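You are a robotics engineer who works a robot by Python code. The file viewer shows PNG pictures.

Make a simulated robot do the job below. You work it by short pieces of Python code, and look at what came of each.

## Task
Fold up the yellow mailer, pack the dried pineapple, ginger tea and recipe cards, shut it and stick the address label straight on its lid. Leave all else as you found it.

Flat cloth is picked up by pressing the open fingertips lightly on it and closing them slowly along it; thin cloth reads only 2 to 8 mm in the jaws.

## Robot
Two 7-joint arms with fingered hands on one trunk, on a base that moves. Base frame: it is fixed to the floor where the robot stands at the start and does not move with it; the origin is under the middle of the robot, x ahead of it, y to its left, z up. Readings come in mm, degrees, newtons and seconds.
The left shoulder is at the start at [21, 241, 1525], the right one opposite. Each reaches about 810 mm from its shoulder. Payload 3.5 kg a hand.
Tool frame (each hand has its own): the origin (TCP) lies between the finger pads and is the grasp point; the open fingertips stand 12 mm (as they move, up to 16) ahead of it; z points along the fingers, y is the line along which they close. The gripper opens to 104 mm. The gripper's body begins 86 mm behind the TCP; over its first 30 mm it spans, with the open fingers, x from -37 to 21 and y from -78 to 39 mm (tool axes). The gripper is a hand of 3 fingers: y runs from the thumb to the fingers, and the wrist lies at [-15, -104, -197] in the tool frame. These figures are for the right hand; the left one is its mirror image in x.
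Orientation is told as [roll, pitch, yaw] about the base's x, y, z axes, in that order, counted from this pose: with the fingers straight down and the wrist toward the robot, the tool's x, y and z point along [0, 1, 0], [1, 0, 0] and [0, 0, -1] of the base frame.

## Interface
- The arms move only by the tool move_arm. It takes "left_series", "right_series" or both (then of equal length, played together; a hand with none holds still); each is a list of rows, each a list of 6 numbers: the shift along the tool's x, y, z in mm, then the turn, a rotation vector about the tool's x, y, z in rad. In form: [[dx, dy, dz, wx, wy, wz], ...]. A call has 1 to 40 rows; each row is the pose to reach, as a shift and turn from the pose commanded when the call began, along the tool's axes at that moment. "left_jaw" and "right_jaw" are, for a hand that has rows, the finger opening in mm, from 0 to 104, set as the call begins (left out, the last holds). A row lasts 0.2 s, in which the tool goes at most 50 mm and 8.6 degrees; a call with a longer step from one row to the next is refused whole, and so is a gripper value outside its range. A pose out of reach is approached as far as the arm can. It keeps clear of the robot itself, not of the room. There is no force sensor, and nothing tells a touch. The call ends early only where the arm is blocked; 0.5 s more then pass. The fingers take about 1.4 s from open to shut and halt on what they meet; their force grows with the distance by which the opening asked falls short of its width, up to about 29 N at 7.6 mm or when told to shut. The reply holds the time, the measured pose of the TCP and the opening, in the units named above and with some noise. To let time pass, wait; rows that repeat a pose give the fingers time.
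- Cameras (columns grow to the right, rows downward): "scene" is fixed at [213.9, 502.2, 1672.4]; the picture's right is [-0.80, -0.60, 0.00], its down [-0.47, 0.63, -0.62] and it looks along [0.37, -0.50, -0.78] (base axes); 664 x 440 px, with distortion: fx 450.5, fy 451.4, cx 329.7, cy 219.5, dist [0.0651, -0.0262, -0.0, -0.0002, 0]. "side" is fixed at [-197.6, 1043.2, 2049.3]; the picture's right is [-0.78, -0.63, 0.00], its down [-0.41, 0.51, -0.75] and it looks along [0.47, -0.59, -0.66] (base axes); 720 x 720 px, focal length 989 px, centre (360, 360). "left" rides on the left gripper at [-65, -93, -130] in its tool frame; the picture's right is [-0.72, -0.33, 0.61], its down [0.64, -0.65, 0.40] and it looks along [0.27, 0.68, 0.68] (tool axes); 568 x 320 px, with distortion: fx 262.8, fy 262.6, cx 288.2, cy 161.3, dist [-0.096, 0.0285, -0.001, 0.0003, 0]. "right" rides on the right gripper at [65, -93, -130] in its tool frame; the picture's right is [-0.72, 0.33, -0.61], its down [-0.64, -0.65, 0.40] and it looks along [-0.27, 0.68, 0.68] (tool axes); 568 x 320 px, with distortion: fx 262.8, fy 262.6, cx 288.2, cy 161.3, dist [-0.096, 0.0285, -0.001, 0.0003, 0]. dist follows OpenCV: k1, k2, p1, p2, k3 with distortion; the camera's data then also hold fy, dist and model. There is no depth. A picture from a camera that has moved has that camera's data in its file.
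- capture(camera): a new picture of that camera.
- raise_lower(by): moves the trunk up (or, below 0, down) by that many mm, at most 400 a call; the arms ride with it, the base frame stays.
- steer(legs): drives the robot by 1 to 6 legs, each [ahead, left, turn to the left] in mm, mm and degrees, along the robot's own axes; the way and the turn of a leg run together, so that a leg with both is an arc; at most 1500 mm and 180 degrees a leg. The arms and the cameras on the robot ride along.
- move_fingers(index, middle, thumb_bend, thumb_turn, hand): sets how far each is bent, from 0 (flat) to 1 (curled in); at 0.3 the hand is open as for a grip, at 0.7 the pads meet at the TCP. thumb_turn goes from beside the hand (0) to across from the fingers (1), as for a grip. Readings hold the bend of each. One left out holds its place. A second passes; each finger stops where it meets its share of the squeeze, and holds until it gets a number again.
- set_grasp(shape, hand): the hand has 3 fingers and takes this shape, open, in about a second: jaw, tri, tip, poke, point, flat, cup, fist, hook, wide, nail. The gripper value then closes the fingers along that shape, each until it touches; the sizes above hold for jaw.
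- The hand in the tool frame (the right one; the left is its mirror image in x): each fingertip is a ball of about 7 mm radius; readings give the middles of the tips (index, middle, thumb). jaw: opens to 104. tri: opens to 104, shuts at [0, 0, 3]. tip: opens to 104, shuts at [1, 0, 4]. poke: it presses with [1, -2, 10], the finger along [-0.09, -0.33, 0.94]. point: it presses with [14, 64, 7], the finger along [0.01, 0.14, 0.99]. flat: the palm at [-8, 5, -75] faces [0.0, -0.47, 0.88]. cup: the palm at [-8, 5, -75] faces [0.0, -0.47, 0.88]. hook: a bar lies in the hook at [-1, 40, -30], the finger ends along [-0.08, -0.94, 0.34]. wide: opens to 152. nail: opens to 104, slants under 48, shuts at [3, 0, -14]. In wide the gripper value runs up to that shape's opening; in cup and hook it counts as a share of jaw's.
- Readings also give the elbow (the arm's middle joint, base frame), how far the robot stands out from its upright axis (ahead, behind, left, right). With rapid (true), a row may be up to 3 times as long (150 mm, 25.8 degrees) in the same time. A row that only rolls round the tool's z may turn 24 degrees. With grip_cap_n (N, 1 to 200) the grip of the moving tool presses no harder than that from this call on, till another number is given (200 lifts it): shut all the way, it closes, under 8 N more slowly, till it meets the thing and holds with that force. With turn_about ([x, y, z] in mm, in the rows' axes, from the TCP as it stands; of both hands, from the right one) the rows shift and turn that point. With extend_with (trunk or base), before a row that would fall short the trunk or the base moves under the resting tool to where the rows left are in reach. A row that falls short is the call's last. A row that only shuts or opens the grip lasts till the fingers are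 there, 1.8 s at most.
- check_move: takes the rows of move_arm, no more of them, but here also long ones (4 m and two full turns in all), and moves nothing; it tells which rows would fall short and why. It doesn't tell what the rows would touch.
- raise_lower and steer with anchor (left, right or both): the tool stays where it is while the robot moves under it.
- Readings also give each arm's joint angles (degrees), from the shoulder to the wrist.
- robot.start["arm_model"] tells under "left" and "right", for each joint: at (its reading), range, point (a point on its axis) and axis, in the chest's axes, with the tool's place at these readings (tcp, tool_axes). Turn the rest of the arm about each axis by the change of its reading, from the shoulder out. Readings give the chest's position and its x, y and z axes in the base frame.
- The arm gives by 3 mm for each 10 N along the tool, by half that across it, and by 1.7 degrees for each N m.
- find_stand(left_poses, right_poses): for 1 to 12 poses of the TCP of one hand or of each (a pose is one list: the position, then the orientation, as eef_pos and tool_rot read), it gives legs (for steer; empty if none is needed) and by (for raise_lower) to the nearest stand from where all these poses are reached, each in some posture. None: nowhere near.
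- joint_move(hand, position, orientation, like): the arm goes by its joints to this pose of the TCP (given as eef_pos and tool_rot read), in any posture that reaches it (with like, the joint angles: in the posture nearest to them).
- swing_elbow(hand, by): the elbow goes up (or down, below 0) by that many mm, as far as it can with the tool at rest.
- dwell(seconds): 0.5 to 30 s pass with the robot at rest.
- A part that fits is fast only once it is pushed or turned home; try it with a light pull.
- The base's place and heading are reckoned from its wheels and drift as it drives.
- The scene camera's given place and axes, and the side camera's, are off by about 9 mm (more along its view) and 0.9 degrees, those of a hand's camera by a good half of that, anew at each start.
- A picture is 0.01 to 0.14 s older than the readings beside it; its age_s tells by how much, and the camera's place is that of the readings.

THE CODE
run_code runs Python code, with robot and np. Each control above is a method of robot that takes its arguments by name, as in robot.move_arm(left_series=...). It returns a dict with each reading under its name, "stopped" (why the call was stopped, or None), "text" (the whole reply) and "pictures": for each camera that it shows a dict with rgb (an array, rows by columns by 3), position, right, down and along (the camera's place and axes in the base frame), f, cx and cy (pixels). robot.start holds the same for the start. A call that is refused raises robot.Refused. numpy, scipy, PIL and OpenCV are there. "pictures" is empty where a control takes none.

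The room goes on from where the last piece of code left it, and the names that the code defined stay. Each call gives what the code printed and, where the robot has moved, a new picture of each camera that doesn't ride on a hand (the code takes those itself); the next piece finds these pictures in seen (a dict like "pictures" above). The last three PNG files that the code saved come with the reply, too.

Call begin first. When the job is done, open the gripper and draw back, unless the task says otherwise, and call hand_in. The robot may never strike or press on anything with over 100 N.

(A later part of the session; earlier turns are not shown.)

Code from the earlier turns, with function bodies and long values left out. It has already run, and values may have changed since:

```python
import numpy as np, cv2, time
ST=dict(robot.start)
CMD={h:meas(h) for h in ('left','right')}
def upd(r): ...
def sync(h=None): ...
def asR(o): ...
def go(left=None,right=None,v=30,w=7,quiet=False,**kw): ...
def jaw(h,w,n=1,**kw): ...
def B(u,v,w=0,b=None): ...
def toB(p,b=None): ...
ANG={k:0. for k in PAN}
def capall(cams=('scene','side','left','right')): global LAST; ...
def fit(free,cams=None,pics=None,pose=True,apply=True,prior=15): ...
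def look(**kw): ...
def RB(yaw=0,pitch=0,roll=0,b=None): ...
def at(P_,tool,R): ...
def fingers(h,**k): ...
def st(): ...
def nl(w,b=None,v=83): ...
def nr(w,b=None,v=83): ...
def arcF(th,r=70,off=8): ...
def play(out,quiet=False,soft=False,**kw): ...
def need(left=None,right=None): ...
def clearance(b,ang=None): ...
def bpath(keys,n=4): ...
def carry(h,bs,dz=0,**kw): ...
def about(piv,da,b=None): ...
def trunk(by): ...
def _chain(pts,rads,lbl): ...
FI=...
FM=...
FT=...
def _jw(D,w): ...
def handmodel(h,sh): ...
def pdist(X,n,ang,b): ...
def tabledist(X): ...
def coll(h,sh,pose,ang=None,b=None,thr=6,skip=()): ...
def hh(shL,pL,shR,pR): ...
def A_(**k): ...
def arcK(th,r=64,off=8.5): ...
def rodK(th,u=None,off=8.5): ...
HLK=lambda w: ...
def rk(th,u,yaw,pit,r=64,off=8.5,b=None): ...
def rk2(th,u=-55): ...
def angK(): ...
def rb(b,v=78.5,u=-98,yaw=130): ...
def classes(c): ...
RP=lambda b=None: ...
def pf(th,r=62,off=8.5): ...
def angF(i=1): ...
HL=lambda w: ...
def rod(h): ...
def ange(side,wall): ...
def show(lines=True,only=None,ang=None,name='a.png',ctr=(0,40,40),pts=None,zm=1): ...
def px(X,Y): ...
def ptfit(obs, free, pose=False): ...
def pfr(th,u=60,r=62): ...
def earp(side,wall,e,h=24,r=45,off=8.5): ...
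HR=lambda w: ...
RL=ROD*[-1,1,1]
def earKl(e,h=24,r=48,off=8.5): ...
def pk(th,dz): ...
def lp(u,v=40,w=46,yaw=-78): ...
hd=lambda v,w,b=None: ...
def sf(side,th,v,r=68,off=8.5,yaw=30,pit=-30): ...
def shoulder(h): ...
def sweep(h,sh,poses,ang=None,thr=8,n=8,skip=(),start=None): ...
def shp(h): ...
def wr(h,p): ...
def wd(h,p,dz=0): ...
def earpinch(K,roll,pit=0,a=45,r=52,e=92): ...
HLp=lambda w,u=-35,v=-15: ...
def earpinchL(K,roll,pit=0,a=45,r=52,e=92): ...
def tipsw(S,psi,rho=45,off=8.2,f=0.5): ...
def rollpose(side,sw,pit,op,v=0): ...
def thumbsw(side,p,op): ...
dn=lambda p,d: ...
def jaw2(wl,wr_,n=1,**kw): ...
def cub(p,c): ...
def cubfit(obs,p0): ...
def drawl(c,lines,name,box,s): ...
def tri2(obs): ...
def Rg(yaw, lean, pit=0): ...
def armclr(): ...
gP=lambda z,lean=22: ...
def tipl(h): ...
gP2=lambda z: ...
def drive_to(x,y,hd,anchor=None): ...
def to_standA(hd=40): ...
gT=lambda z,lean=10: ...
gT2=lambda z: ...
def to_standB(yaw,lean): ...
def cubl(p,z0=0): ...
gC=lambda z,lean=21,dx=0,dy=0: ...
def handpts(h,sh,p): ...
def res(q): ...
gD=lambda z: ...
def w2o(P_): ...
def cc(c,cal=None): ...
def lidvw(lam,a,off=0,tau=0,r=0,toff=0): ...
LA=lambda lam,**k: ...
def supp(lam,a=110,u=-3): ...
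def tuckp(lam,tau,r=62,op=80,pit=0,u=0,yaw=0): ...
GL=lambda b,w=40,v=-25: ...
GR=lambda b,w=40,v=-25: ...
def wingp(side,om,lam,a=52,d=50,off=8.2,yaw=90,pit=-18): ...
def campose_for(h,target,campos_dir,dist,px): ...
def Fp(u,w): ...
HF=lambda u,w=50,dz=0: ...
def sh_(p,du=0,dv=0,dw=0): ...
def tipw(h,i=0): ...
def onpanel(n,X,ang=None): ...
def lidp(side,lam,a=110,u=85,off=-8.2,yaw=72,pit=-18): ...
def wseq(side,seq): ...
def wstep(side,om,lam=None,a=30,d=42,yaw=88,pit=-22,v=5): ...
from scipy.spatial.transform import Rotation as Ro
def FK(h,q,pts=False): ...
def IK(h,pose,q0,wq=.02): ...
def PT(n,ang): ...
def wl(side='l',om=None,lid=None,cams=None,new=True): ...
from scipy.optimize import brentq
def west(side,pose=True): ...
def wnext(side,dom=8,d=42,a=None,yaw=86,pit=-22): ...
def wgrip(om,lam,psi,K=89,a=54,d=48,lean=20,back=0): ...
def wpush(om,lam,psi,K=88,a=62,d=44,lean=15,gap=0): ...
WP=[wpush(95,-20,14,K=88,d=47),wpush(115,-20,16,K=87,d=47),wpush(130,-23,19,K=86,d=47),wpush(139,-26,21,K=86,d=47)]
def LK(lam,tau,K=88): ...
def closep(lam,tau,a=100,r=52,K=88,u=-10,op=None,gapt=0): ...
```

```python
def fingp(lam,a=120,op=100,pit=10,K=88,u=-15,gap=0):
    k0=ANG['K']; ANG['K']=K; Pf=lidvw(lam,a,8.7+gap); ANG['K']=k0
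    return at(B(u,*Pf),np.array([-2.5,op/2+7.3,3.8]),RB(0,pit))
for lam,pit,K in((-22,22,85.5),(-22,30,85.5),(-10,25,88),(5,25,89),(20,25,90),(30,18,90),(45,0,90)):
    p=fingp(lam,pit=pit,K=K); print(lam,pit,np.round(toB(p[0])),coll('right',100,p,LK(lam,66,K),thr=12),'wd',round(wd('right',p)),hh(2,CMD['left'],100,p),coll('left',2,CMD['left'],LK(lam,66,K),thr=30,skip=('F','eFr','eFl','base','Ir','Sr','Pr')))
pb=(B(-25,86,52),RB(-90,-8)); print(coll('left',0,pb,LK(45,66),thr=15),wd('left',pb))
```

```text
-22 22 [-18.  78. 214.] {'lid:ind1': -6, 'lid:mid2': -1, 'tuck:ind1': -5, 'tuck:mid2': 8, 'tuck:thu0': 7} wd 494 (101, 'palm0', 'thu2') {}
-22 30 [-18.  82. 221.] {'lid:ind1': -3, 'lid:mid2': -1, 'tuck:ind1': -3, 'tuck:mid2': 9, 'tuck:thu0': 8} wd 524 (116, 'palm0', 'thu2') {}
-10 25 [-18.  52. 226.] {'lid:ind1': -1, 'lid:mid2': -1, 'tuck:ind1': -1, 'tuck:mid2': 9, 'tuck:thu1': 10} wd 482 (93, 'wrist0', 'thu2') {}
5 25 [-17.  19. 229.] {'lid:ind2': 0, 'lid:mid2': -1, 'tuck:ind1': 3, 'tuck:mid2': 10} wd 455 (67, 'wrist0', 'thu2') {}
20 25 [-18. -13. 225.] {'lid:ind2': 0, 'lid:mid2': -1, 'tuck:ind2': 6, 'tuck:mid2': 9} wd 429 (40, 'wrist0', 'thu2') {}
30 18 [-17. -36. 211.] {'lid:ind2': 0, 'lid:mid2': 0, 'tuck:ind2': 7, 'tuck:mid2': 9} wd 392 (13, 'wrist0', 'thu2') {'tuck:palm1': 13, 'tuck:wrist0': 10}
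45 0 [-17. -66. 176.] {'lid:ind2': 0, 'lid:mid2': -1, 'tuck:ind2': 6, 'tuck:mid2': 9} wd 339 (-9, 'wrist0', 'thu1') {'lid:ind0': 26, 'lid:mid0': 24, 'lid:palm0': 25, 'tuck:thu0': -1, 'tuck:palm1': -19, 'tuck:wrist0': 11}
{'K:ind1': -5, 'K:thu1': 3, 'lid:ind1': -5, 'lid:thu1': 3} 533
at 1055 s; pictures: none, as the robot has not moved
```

```python
pe=fingp(-22,pit=30,K=85.5,gap=18)
path=[(B(215,20,200),Ro.from_matrix([asR(CMD['right'][1]),RB(25,15)]).mean().as_matrix()),(B(170,60,300),RB(20,20)),sh_(pe,0,0,75),pe]
print(sweep('right',100,path,thr=15)); print([hh(2,CMD['left'],100,p) for p in path]); assert need(right=path+[fingp(l,pit=25) for l in(-10,5,20)])
go(right=path[0],v=25,w=7,quiet=True)
go(right=path[1:3],right_jaw=100,v=30,w=7)
go(right=path[3],v=15)
look(ctr=(0,60,130),zm=0.8); print(armclr(),ST['right_joint angles'])
```

```text
{'lid:ind2': (10, np.float64(3.62)), 'lid:mid2': (9, np.float64(3.62)), 'tuck:ind2': (10, np.float64(3.62)), 'tuck:mid2': (9, np.float64(3.62)), 'tuck:thu1': (-6, np.float64(4.0)), 'lid:ind1': (14, np.float64(4.0)), 'tuck:ind1': (14, np.float64(4.0))}
[(139, 'camT', 'thu2'), (195, 'wrist0', 'thu2'), (166, 'wrist0', 'thu2'), (120, 'palm0', 'thu2')]
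right [ 572.8  142.4 1053.5] [-0.1 30.3 -4.2] err [ 2.  -0.5  0.8] [-0.1  0.3 -0.4] w 95.1
right [572.3 141.8 977.8] [-0.1 30.3 -4. ] err [ 1.5 -1.1  0.1] [-0.1  0.3 -0.2] w 95.1
{'elbow': [394.0, -79.0, 1192.0], 'disp': 465, 'box': 173, 'wall': 489} [88.2, -1.7, -80.9, 55.0, 72.4, -89.4, 57.5]
at 1062 s; pictures: scene, side, a.png
```

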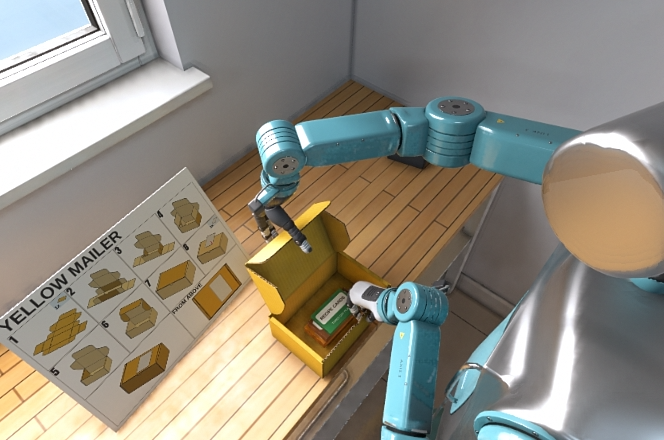

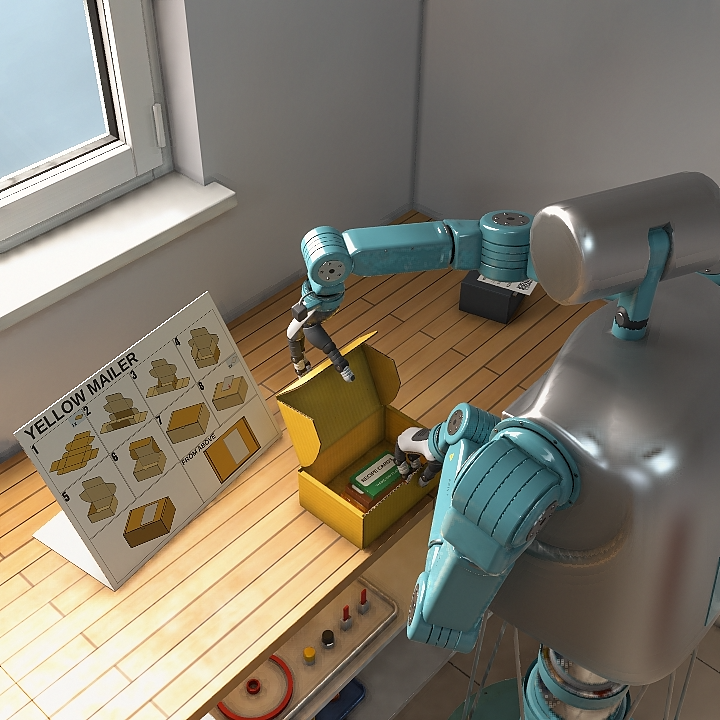

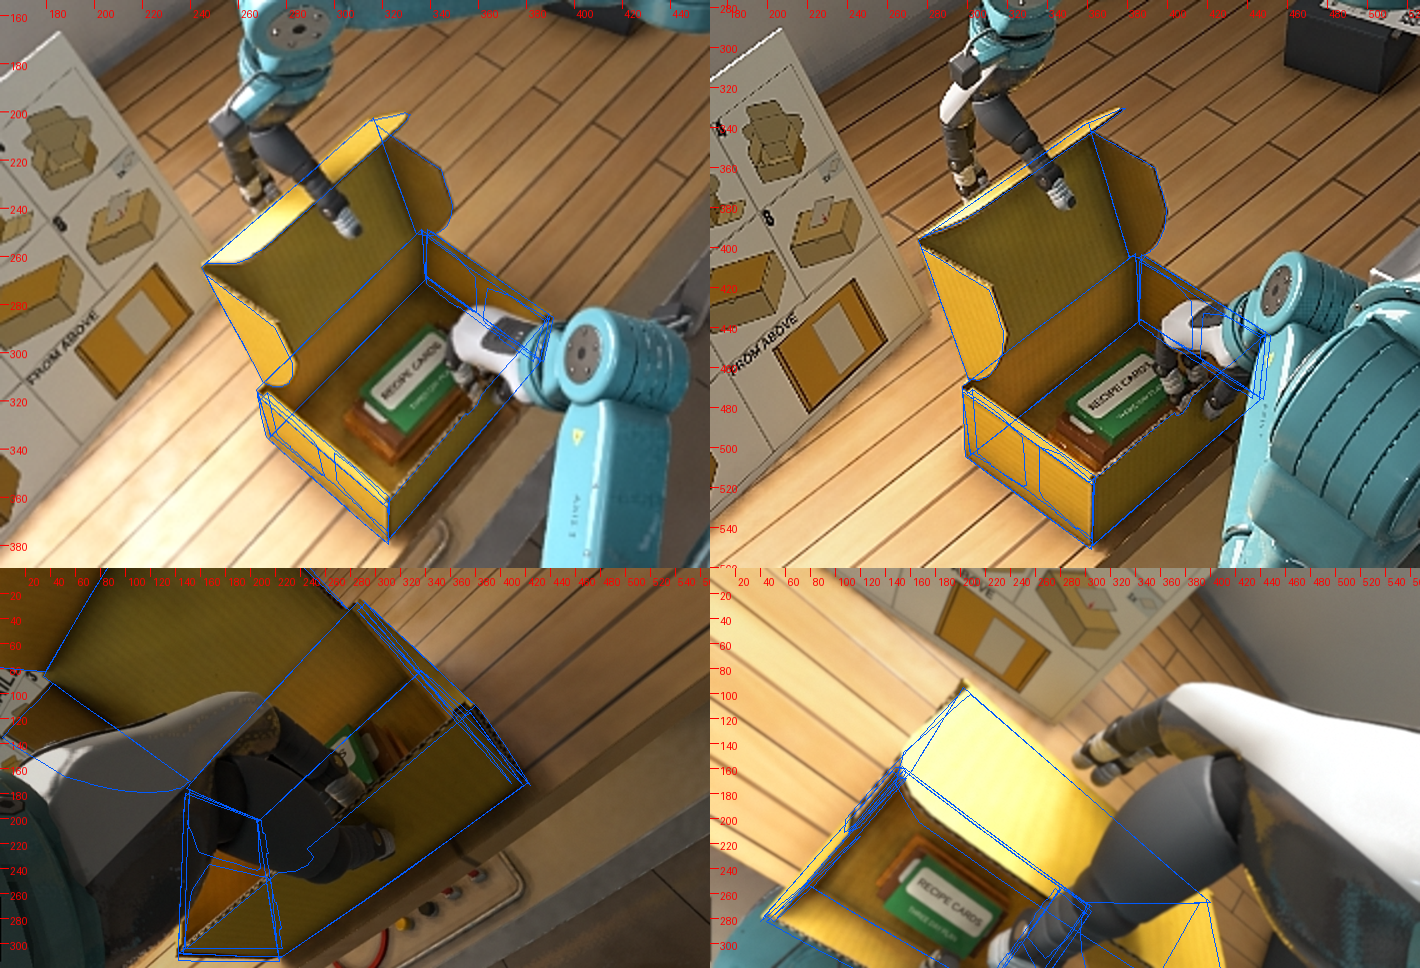

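```python
print(ST['right_fingertips'])
go(right=[fingp(l,pit=p,K=k) for l,p,k in((-20,28,86),(-8,25,88),(6,25,89),(20,25,90))],v=9)
capall(); ANG.update(K=89,lid=20); fit(['lid','K','tuck'],pose=True); show(ctr=(0,30,110),zm=0.9,lines=False,name='b.png'); show(ctr=(0,30,110),zm=0.9)
```

```text
[[6.4, 56.1, 2.7], [-10.1, 57.5, 4.1], [-0.5, -58.8, 2.2]]
right [461.8 148.5 988.4] [ 0.1 24.9 -4.1] err [ 2.4 -1.7  0.2] [ 0.1 -0.1 -0.4] w 95.5
fit {'x': 470.7, 'y': 131.5, 'a': -3.9} {'lid': 20.8, 'K': 90.3, 'tuck': 67.3} cost 572
at 1065 s; pictures: scene, side, b.png, a.png
```

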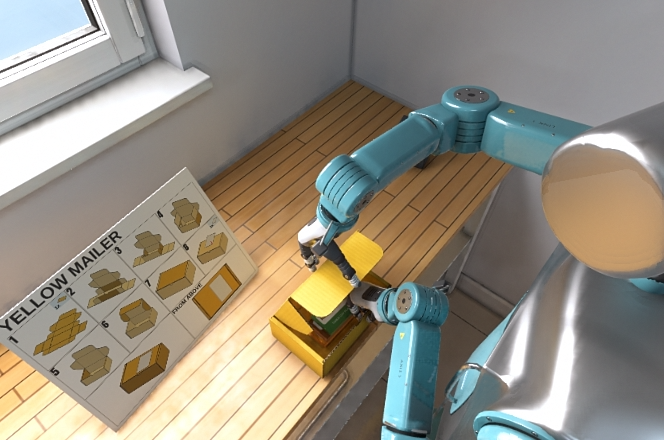

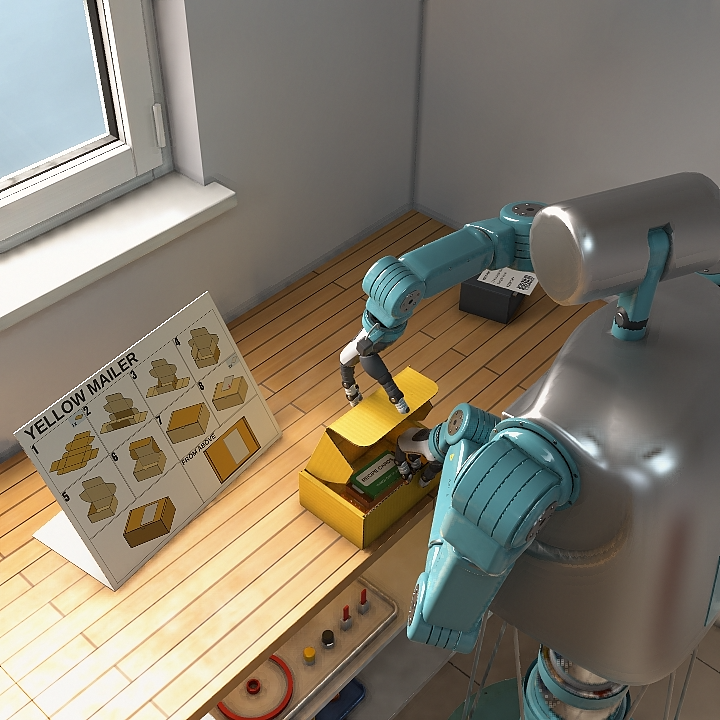

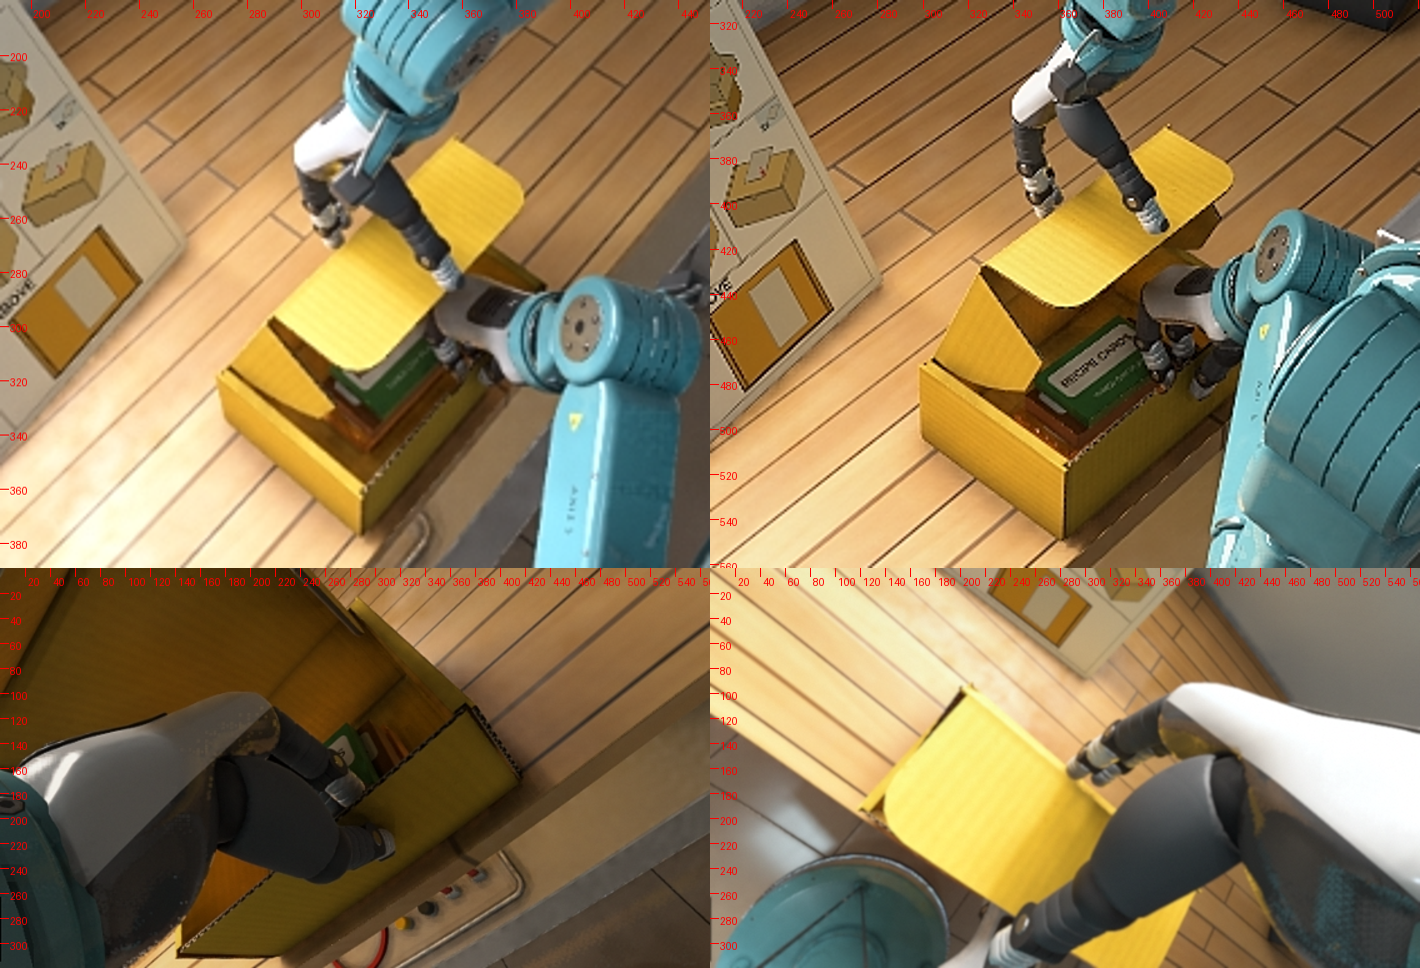

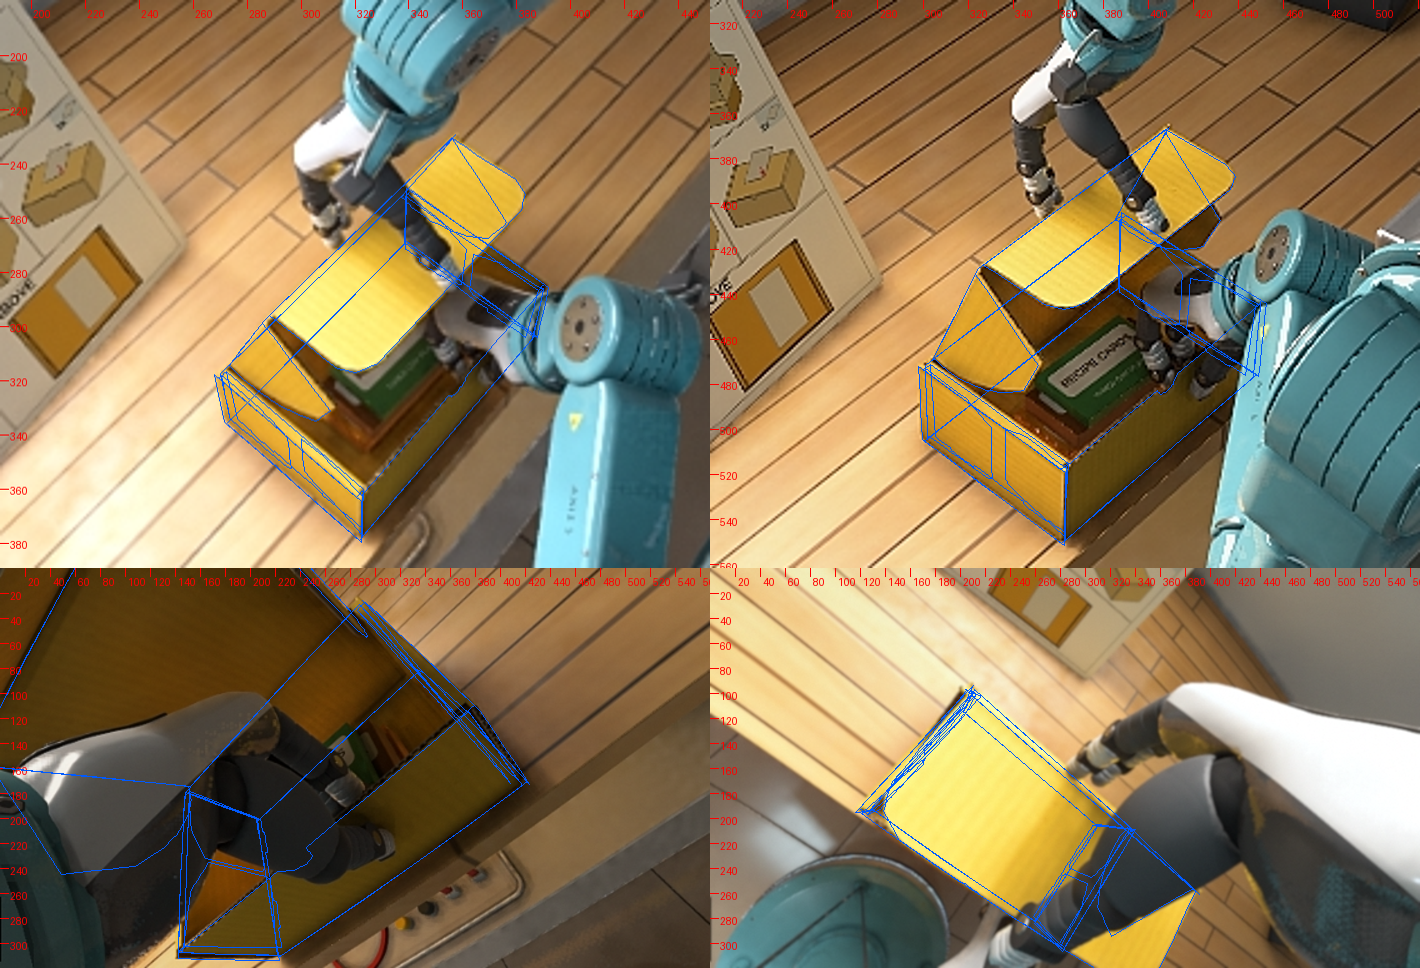

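```python
go(left=sh_(CMD['left'],0,-3,0),v=3,quiet=True)
go(left=sh_(CMD['left'],0,0,4),v=5,quiet=True); jaw('left',24)
p=CMD['left']
path=[sh_(p,0,0,46),sh_(p,-5,-35,52),(B(-120,-105,115),RB(-28,-4)),(B(-200,-40,110),RB(-62,-8)),(B(-190,70,70),RB(-88,-8))]
print(sweep('left',24,path,thr=18),[hh(24,q,100,CMD['right']) for q in path]); assert need(left=path)
go(left=path[:2],v=16,quiet=True); go(left=path[2:],v=28,left_jaw=0)
capall(); ANG.update(F=87); fit(['lid','K','tuck'],pose=True); show(ctr=(0,30,110),zm=0.9); print(ST['left_joint angles'])
```

```text
{'F:ind2': (10, np.float64(1.5)), 'F:mid2': (10, np.float64(1.5)), 'F:thu2': (6, np.float64(0.12)), 'tuck:palm1': (5, np.float64(0.88)), 'tuck:ind0': (14, np.float64(1.75)), 'tuck:mid0': (11, np.float64(2.62)), 'tuck:palm0': (2, np.float64(1.0)), 'Wl:mid0': (13, np.float64(3.12))} [(27, 'wrist0', 'thu2'), (41, 'palm0', 'thu2'), (78, 'palm0', 'thu2'), (142, 'mid0', 'ind2'), (137, 'ind0', 'ind2')]
["left hand would fall short: row 2, 3 (row 2: the arm would meet the robot's body; short by 12.0 mm and 0.0 degrees; another posture of the arm reaches the last pose; with extend_with the robot looks for a place from which the rows are in reach)"]
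Traceback (most recent call last):
  File "code232", line 5, in <module>
    print(sweep('left',24,path,thr=18),[hh(24,q,100,CMD['right']) for q in path]); assert need(left=path)
                                                                                          ~~~~^^^^^^^^^^^
AssertionError
at 1068 s; pictures: scene, side
```

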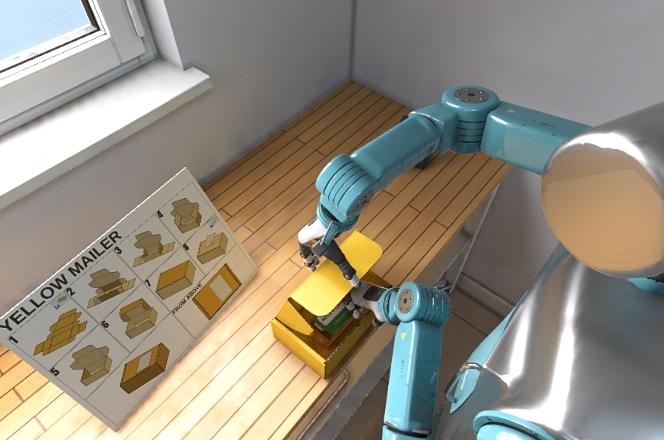

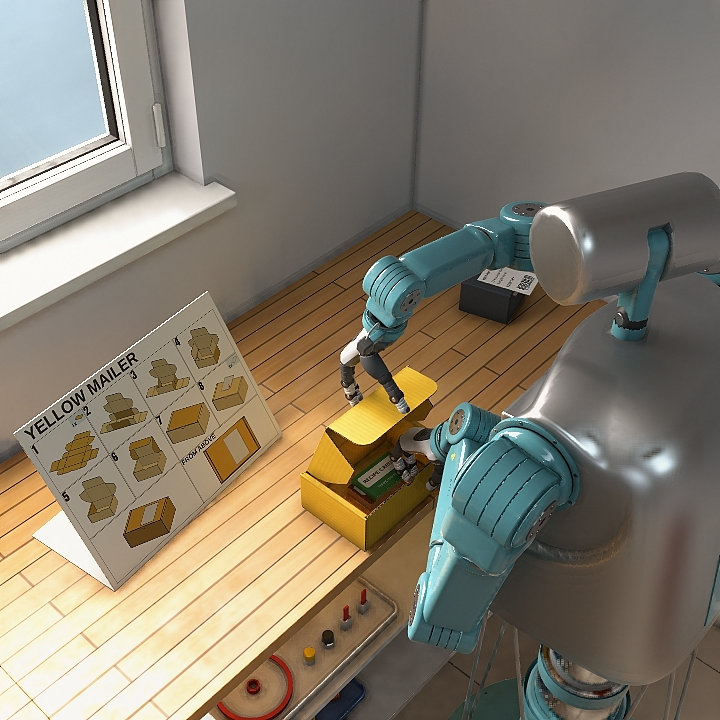

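```python
go(right=fingp(6,pit=25,K=89),v=12,quiet=True)
capall(); ANG.update(F=87,lid=9); fit(['lid','K','tuck'],pose=True)
p=CMD['left']
path=[sh_(p,0,0,46),(B(-50,-78,108),RB(-18,0)),(B(-140,-78,110),RB(-45,-4)),(B(-205,-25,105),RB(-70,-8)),(B(-190,70,70),RB(-88,-8))]
print(sweep('left',24,path,thr=18),[hh(24,q,100,CMD['right']) for q in path]); assert need(left=path)
go(left=path[:1],v=16,quiet=True); go(left=path[1:],v=28,left_jaw=10)
capall(); fit(['lid','K','tuck'],pose=True); show(ctr=(0,30,110),zm=0.9); print(ST['left_joint angles'])
```

```text
fit {'x': 467.3, 'y': 131.9, 'a': -3.0} {'lid': 4.5, 'K': 90.6, 'tuck': 66.3} cost 563
{'F:thu2': (-1, np.float64(0.5)), 'F:ind2': (17, np.float64(1.75)), 'Pl:mid2': (17, np.float64(2.62)), 'Il:mid2': (17, np.float64(2.62)), 'Wl:mid0': (16, np.float64(2.75)), 'Sl:mid2': (18, np.float64(2.75)), 'Pl:ind2': (18, np.float64(2.75)), 'Il:ind2': (18, np.float64(2.75))} [(46, 'palm1', 'thu2'), (44, 'palm0', 'thu2'), (99, 'ind0', 'thu2'), (156, 'mid0', 'ind2'), (136, 'mid0', 'ind2')]
left [545.5 318.7 830.8] [ -0.2  -8.3 -91. ] err [-1.8  0.8 -2.5] [-0.3  0.2  0. ] w 9.8
fit {'x': 468.1, 'y': 131.7, 'a': -3.4} {'lid': 4.3, 'K': 90.8, 'tuck': 66.1} cost 304
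[47.3, 37.0, -45.8, 70.6, 96.2, -72.3, -77.8]
at 1074 s; pictures: scene, side, a.png
```

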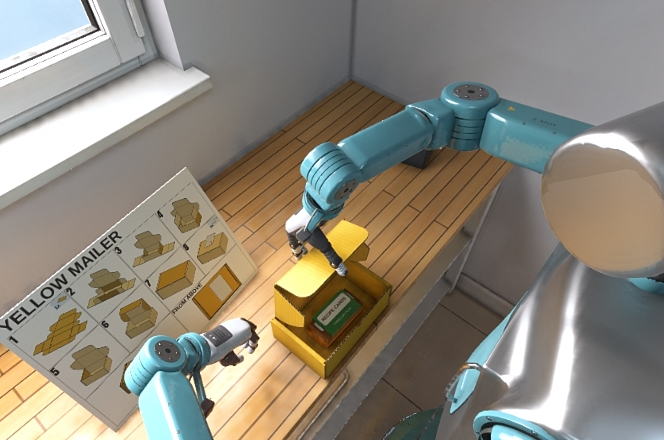

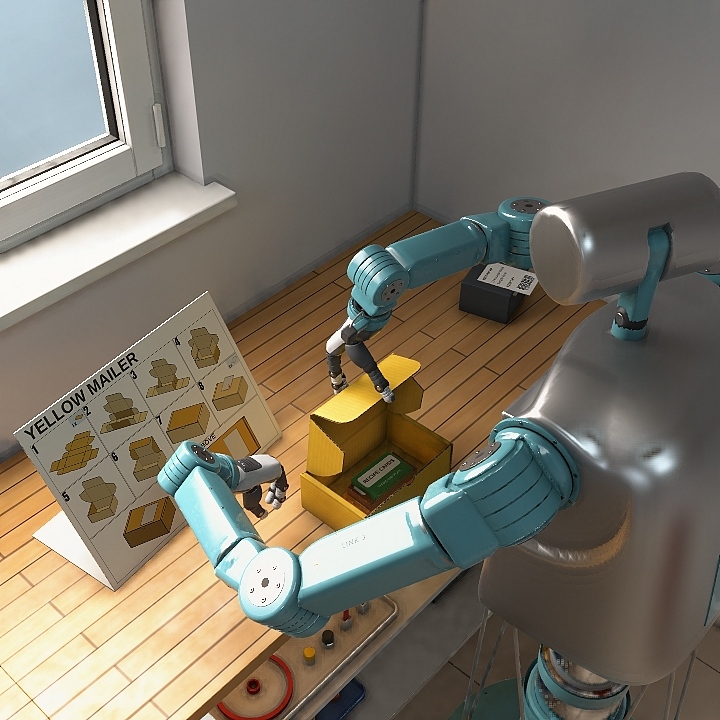

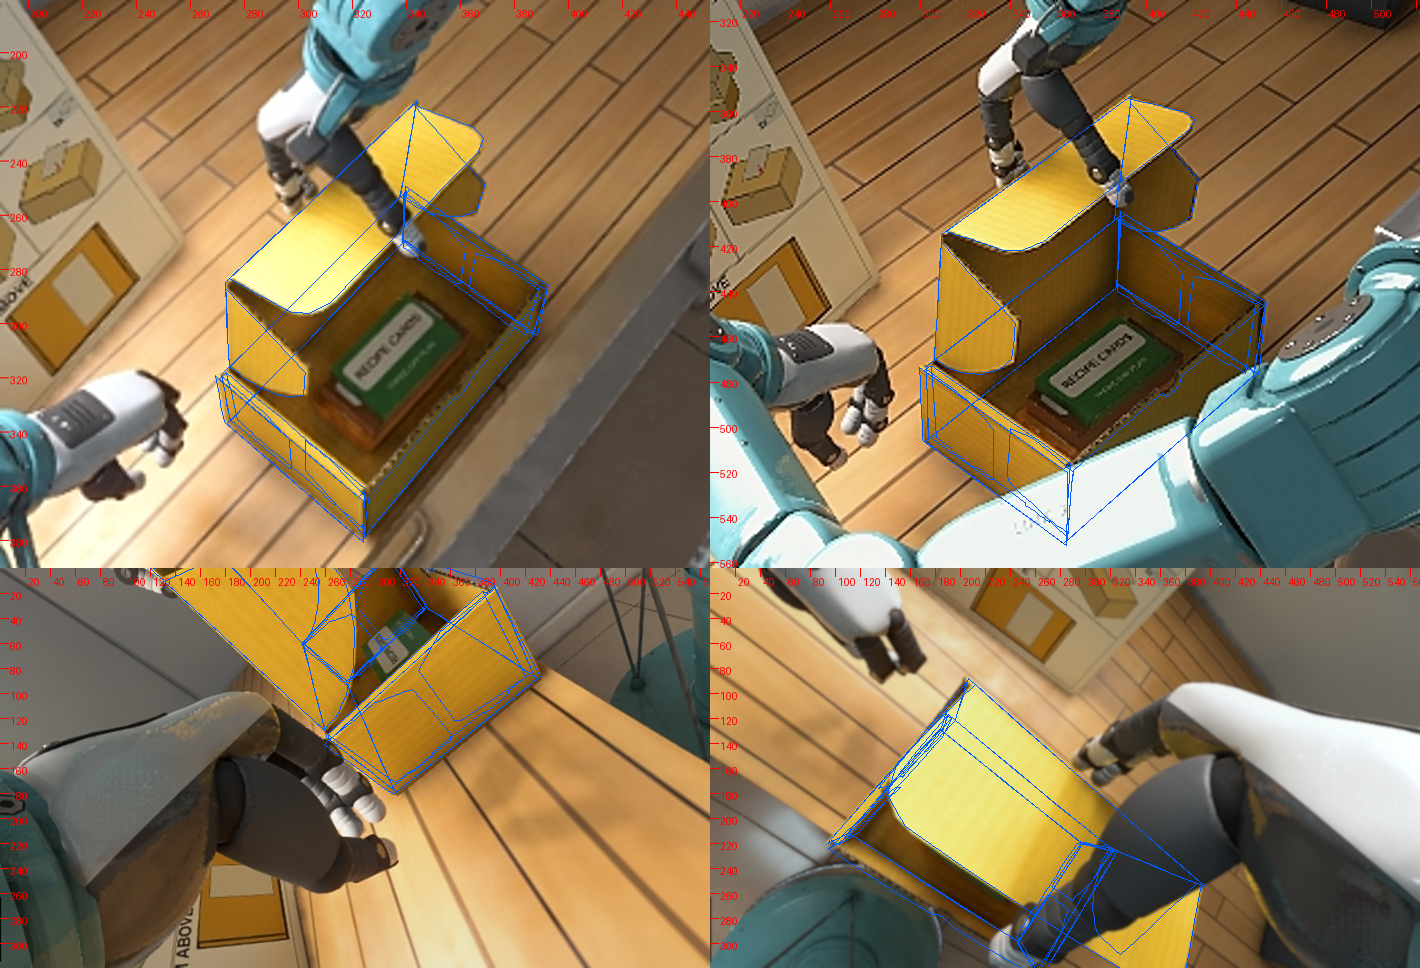

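```python
def rect(u0,u1,v0,v1,w): return [B(u0,v0,w),B(u1,v0,w),B(u1,v1,w),B(u0,v1,w),B(u0,v0,w)]
L=[(rect(-64,64,-39,21,19),'cyan'),([B(-100,-55,19),B(100,-55,19)],'red')]
drawl(LAST['scene'],L,'a.png',(285,265,385,365),9)
drawl(LAST['side'],L,'b.png',(320,425,440,525),9)
```

```text
at 1074 s; pictures: a.png, b.png
```

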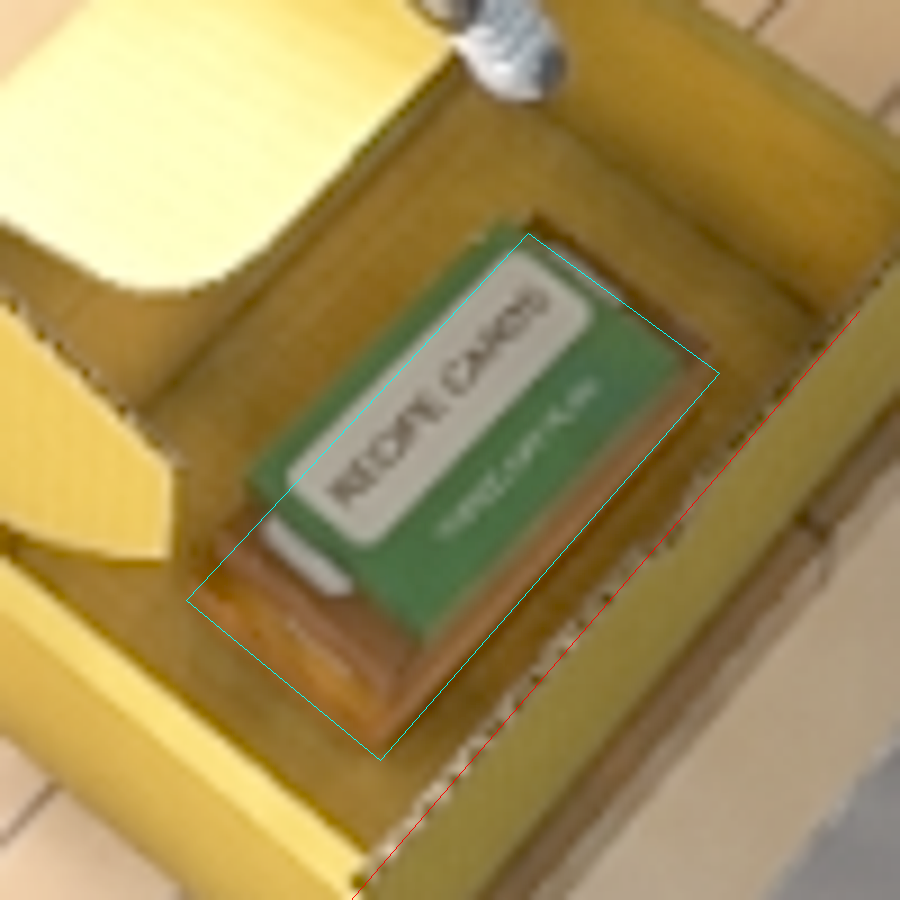

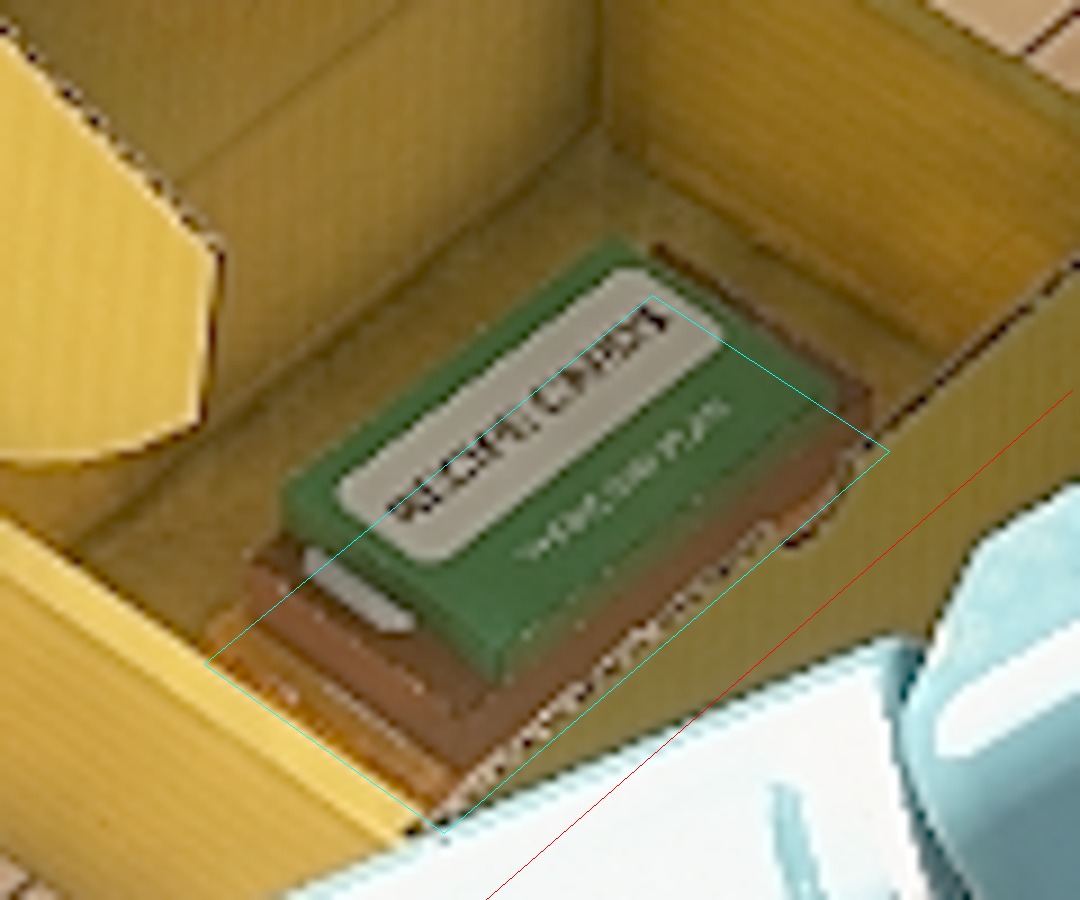

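```python
def closeq(lam,tau,op=56,r=50,K=89,u=-15):
    def f(a): return closep(lam,tau,a,r,K,u)[1]-.7-op
    a=brentq(f,60,134); p,o,pit=closep(lam,tau,a,r,K,u); return p,a,pit
SEQ=[(30,68,34),(40,74,38),(45,80,42),(47,92,48),(49,102,51),(53,108,52),(58,108,52),(63,108,50)]
CP=[]
for lam,tau,r in SEQ:
    p,a,pit=closeq(lam,tau,r=r); CP.append(p); k0=ANG['K']; ANG['K']=89; tip=lidvw(lam,136.5,0,tau,76); ANG['K']=k0
    print(lam,tau,'a',round(a),'pit',round(pit),np.round(toB(p[0])),coll('right',56.,p,LK(lam,tau,89),thr=10),'wd',round(wd('right',p)),'tip',np.round(tip))
print(need(right=CP))
print(coll('right',100,CP[0],LK(19,66,90),thr=10))
pb=(B(-25,92,50),RB(-90,-8)); print(coll('left',0,pb,LK(45,80,90),thr=15),[hh(0,pb,56.,p) for p in CP[2:]],need(left=[(B(-170,110,55),RB(-90,-8)),(B(-25,104,50),RB(-90,-8)),pb]))
```

```text
30 68 a 96 pit 29 [-15.   1. 189.] {'lid:ind2': -1, 'lid:mid2': 0, 'tuck:thu2': -1} wd 450 tip [-72. 189.]
40 74 a 98 pit 13 [-15. -19. 174.] {'lid:ind2': -1, 'lid:mid2': -1, 'tuck:thu2': -1} wd 391 tip [-86. 155.]
45 80 a 100 pit 2 [-15. -29. 163.] {'lid:ind2': -1, 'lid:mid2': -1, 'tuck:thu2': -1} wd 363 tip [-87. 134.]
47 92 a 100 pit -10 [-15. -32. 154.] {'lid:ind2': -1, 'lid:mid2': -1, 'tuck:thu2': -1} wd 348 tip [-78. 117.]
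49 102 a 96 pit -16 [-15. -31. 144.] {'lid:ind2': -1, 'lid:mid2': -1, 'tuck:thu2': -1} wd 350 tip [-68. 105.]
53 108 a 91 pit -21 [-15. -31. 133.] {'lid:ind2': -1, 'lid:mid2': -1, 'tuck:thu2': -2} wd 355 tip [-62.  92.]
58 108 a 91 pit -26 [-15. -35. 124.] {'lid:ind2': -1, 'lid:mid2': -1, 'tuck:thu2': -2} wd 362 tip [-63.  80.]
63 108 a 88 pit -28 [-15. -37. 116.] {'F:thu2': 8, 'lid:ind2': -1, 'lid:mid2': -1, 'tuck:thu2': -2} wd 368 tip [-62.  68.]
["right hand would fall short: row 8 (row 8: the arm would meet the robot's body; short by 12.0 mm and 3.0 degrees; the last pose is in reach with the trunk moved by 50.0 mm; with extend_with the robot looks for a place from which the rows are in reach)"]
False
{'lid:ind2': -3, 'lid:mid2': -3, 'tuck:thu2': -8}
{'K:ind0': 3, 'K:thu0': 11, 'lid:ind0': 3, 'lid:thu0': 11} [(47, 'palm0', 'mid1'), (52, 'palm0', 'mid1'), (52, 'palm0', 'mid1'), (51, 'palm0', 'mid1'), (56, 'palm0', 'mid1'), (58, 'palm0', 'mid1')] True
at 1074 s; pictures: scene, side
```

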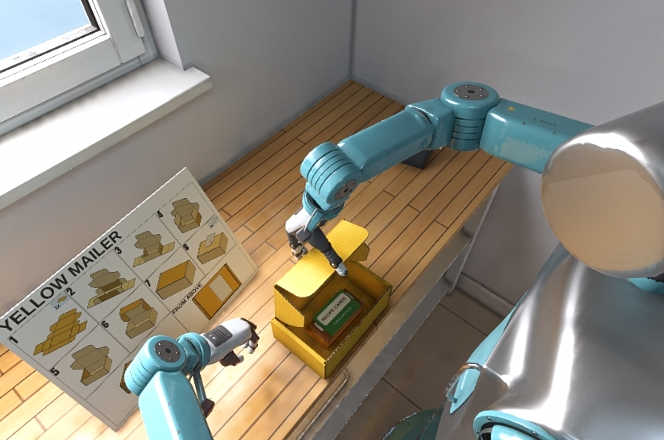

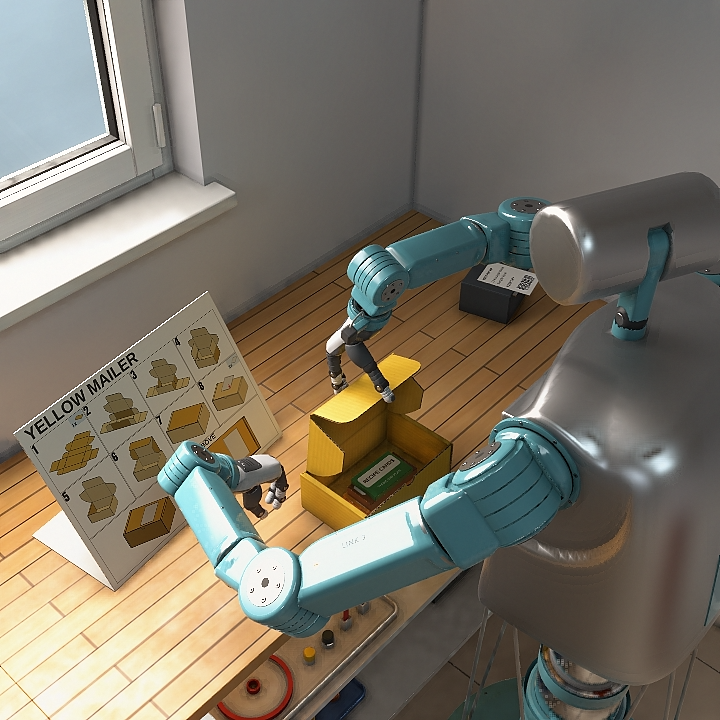

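```python
trunk(35); sync()
OP=64
SEQ=[(30,68,40),(40,74,43),(45,80,46),(47,92,49),(49,102,51),(53,108,52),(58,108,51),(63,108,50)]
CP=[]
for lam,tau,r in SEQ:
    p,a,pit=closeq(lam,tau,op=OP,r=r); CP.append(p)
    print(lam,tau,'a',round(a),'pit',round(pit),np.round(toB(p[0])),coll('right',float(OP),p,LK(lam,tau,89),thr=10))
f1=fingp(18,a=108,op=OP,pit=36,K=90)
print(coll('right',OP,CMD['right'],LK(14,66,90),thr=10),coll('right',OP,f1,LK(18,66,90),thr=10))
print(need(right=[f1]+CP),need(left=[(B(-170,110,55),RB(-90,-8)),(B(-25,104,50),RB(-90,-8)),pb]))
```

```text
stopped None [74.7, 135.6, 1263.8]
left [544.2 320.2 831.2] [ -0.2  -7.9 -90.9] err [-3.1  2.3 -2.1] [0.1 0.2 0.1] w 9.8
right [491.4 148.7 992.7] [ 0.1 25.1 -4.1] err [2.3 0.9 0. ] [ 0.1  0.1 -0.2] w 97.0
30 68 a 92 pit 28 [-15.  -1. 187.] {'lid:ind2': -1, 'lid:mid2': -1, 'tuck:thu2': -1}
40 74 a 93 pit 13 [-15. -20. 171.] {'lid:ind2': -1, 'lid:mid2': -1, 'tuck:thu2': -1}
45 80 a 93 pit 4 [-15. -28. 160.] {'lid:ind2': -1, 'lid:mid2': -1, 'tuck:thu2': -1}
47 92 a 89 pit -4 [-15. -28. 149.] {'lid:ind2': -1, 'lid:mid2': -1, 'tuck:thu2': -1}
49 102 a 82 pit -8 [-15. -25. 140.] {'lid:ind2': -1, 'lid:mid2': -1, 'tuck:thu2': -2}
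53 108 a 77 pit -13 [-15. -25. 130.] {'lid:ind2': -1, 'lid:mid2': -1, 'tuck:thu2': -2}
58 108 a 76 pit -17 [-15. -28. 121.] {'lid:ind2': -1, 'lid:mid2': -1, 'tuck:thu2': -2}
63 108 a 76 pit -21 [-15. -31. 113.] {'F:thu2': 8, 'lid:ind2': -1, 'lid:mid2': -1, 'tuck:thu2': -2}
{'lid:ind2': 9, 'lid:mid2': 9} {'lid:ind2': 0, 'lid:mid2': 0, 'tuck:thu2': 8}
True True
at 1075 s; pictures: scene, side
```

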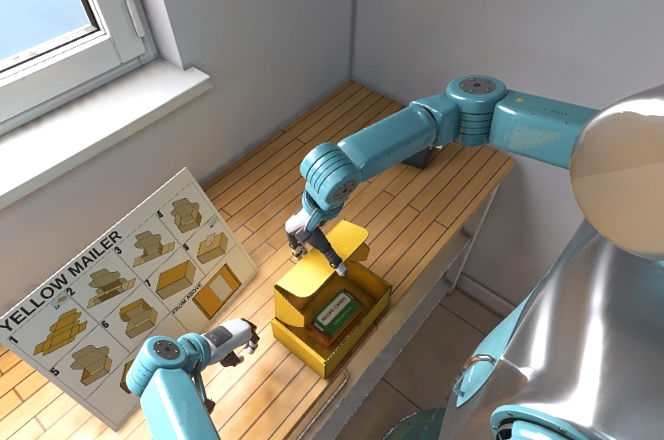

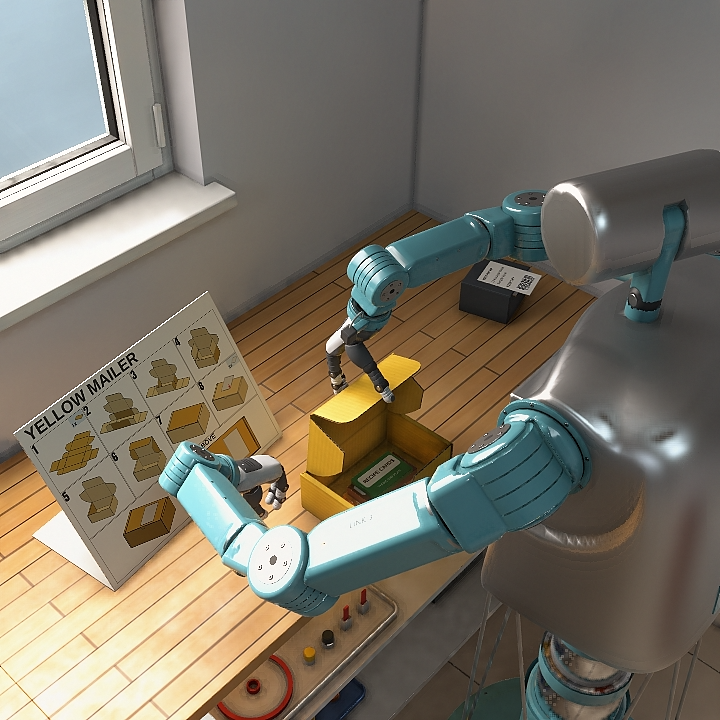

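```python
FS=[fingp(l,a=a,op=OP,pit=p,K=90) for l,a,p in((12,116,36),(22,114,34),(32,110,26))]
print([coll('right',OP,q,LK(l,66,90),thr=10) for q,l in zip(FS,(12,22,32))])
jaw('right',OP)
go(right=FS,v=6,w=4)
capall(); ANG.update(lid=31); fit(['lid','K','tuck'],pose=True); show(ctr=(0,30,110),zm=0.9); print(ST['right_fingertips'])
```

```text
[{'lid:ind2': 0, 'lid:mid2': 0, 'tuck:thu2': 8}, {'lid:ind2': 0, 'lid:mid2': 0}, {'lid:ind2': 0, 'lid:mid2': 0}]
right [454.9 148.2 962.6] [-0.1 26.1 -3.3] err [ 0.3 -1.9 -0.7] [-0.1  0.1  0.1] w 63.6
fit {'x': 467.7, 'y': 131.6, 'a': -3.2} {'lid': 30.7, 'K': 90.3, 'tuck': 67.8} cost 173
[[6.5, 39.2, 3.4], [-10.8, 39.5, 3.5], [-0.4, -40.0, 3.5]]
at 1079 s; pictures: scene, side, a.png
```

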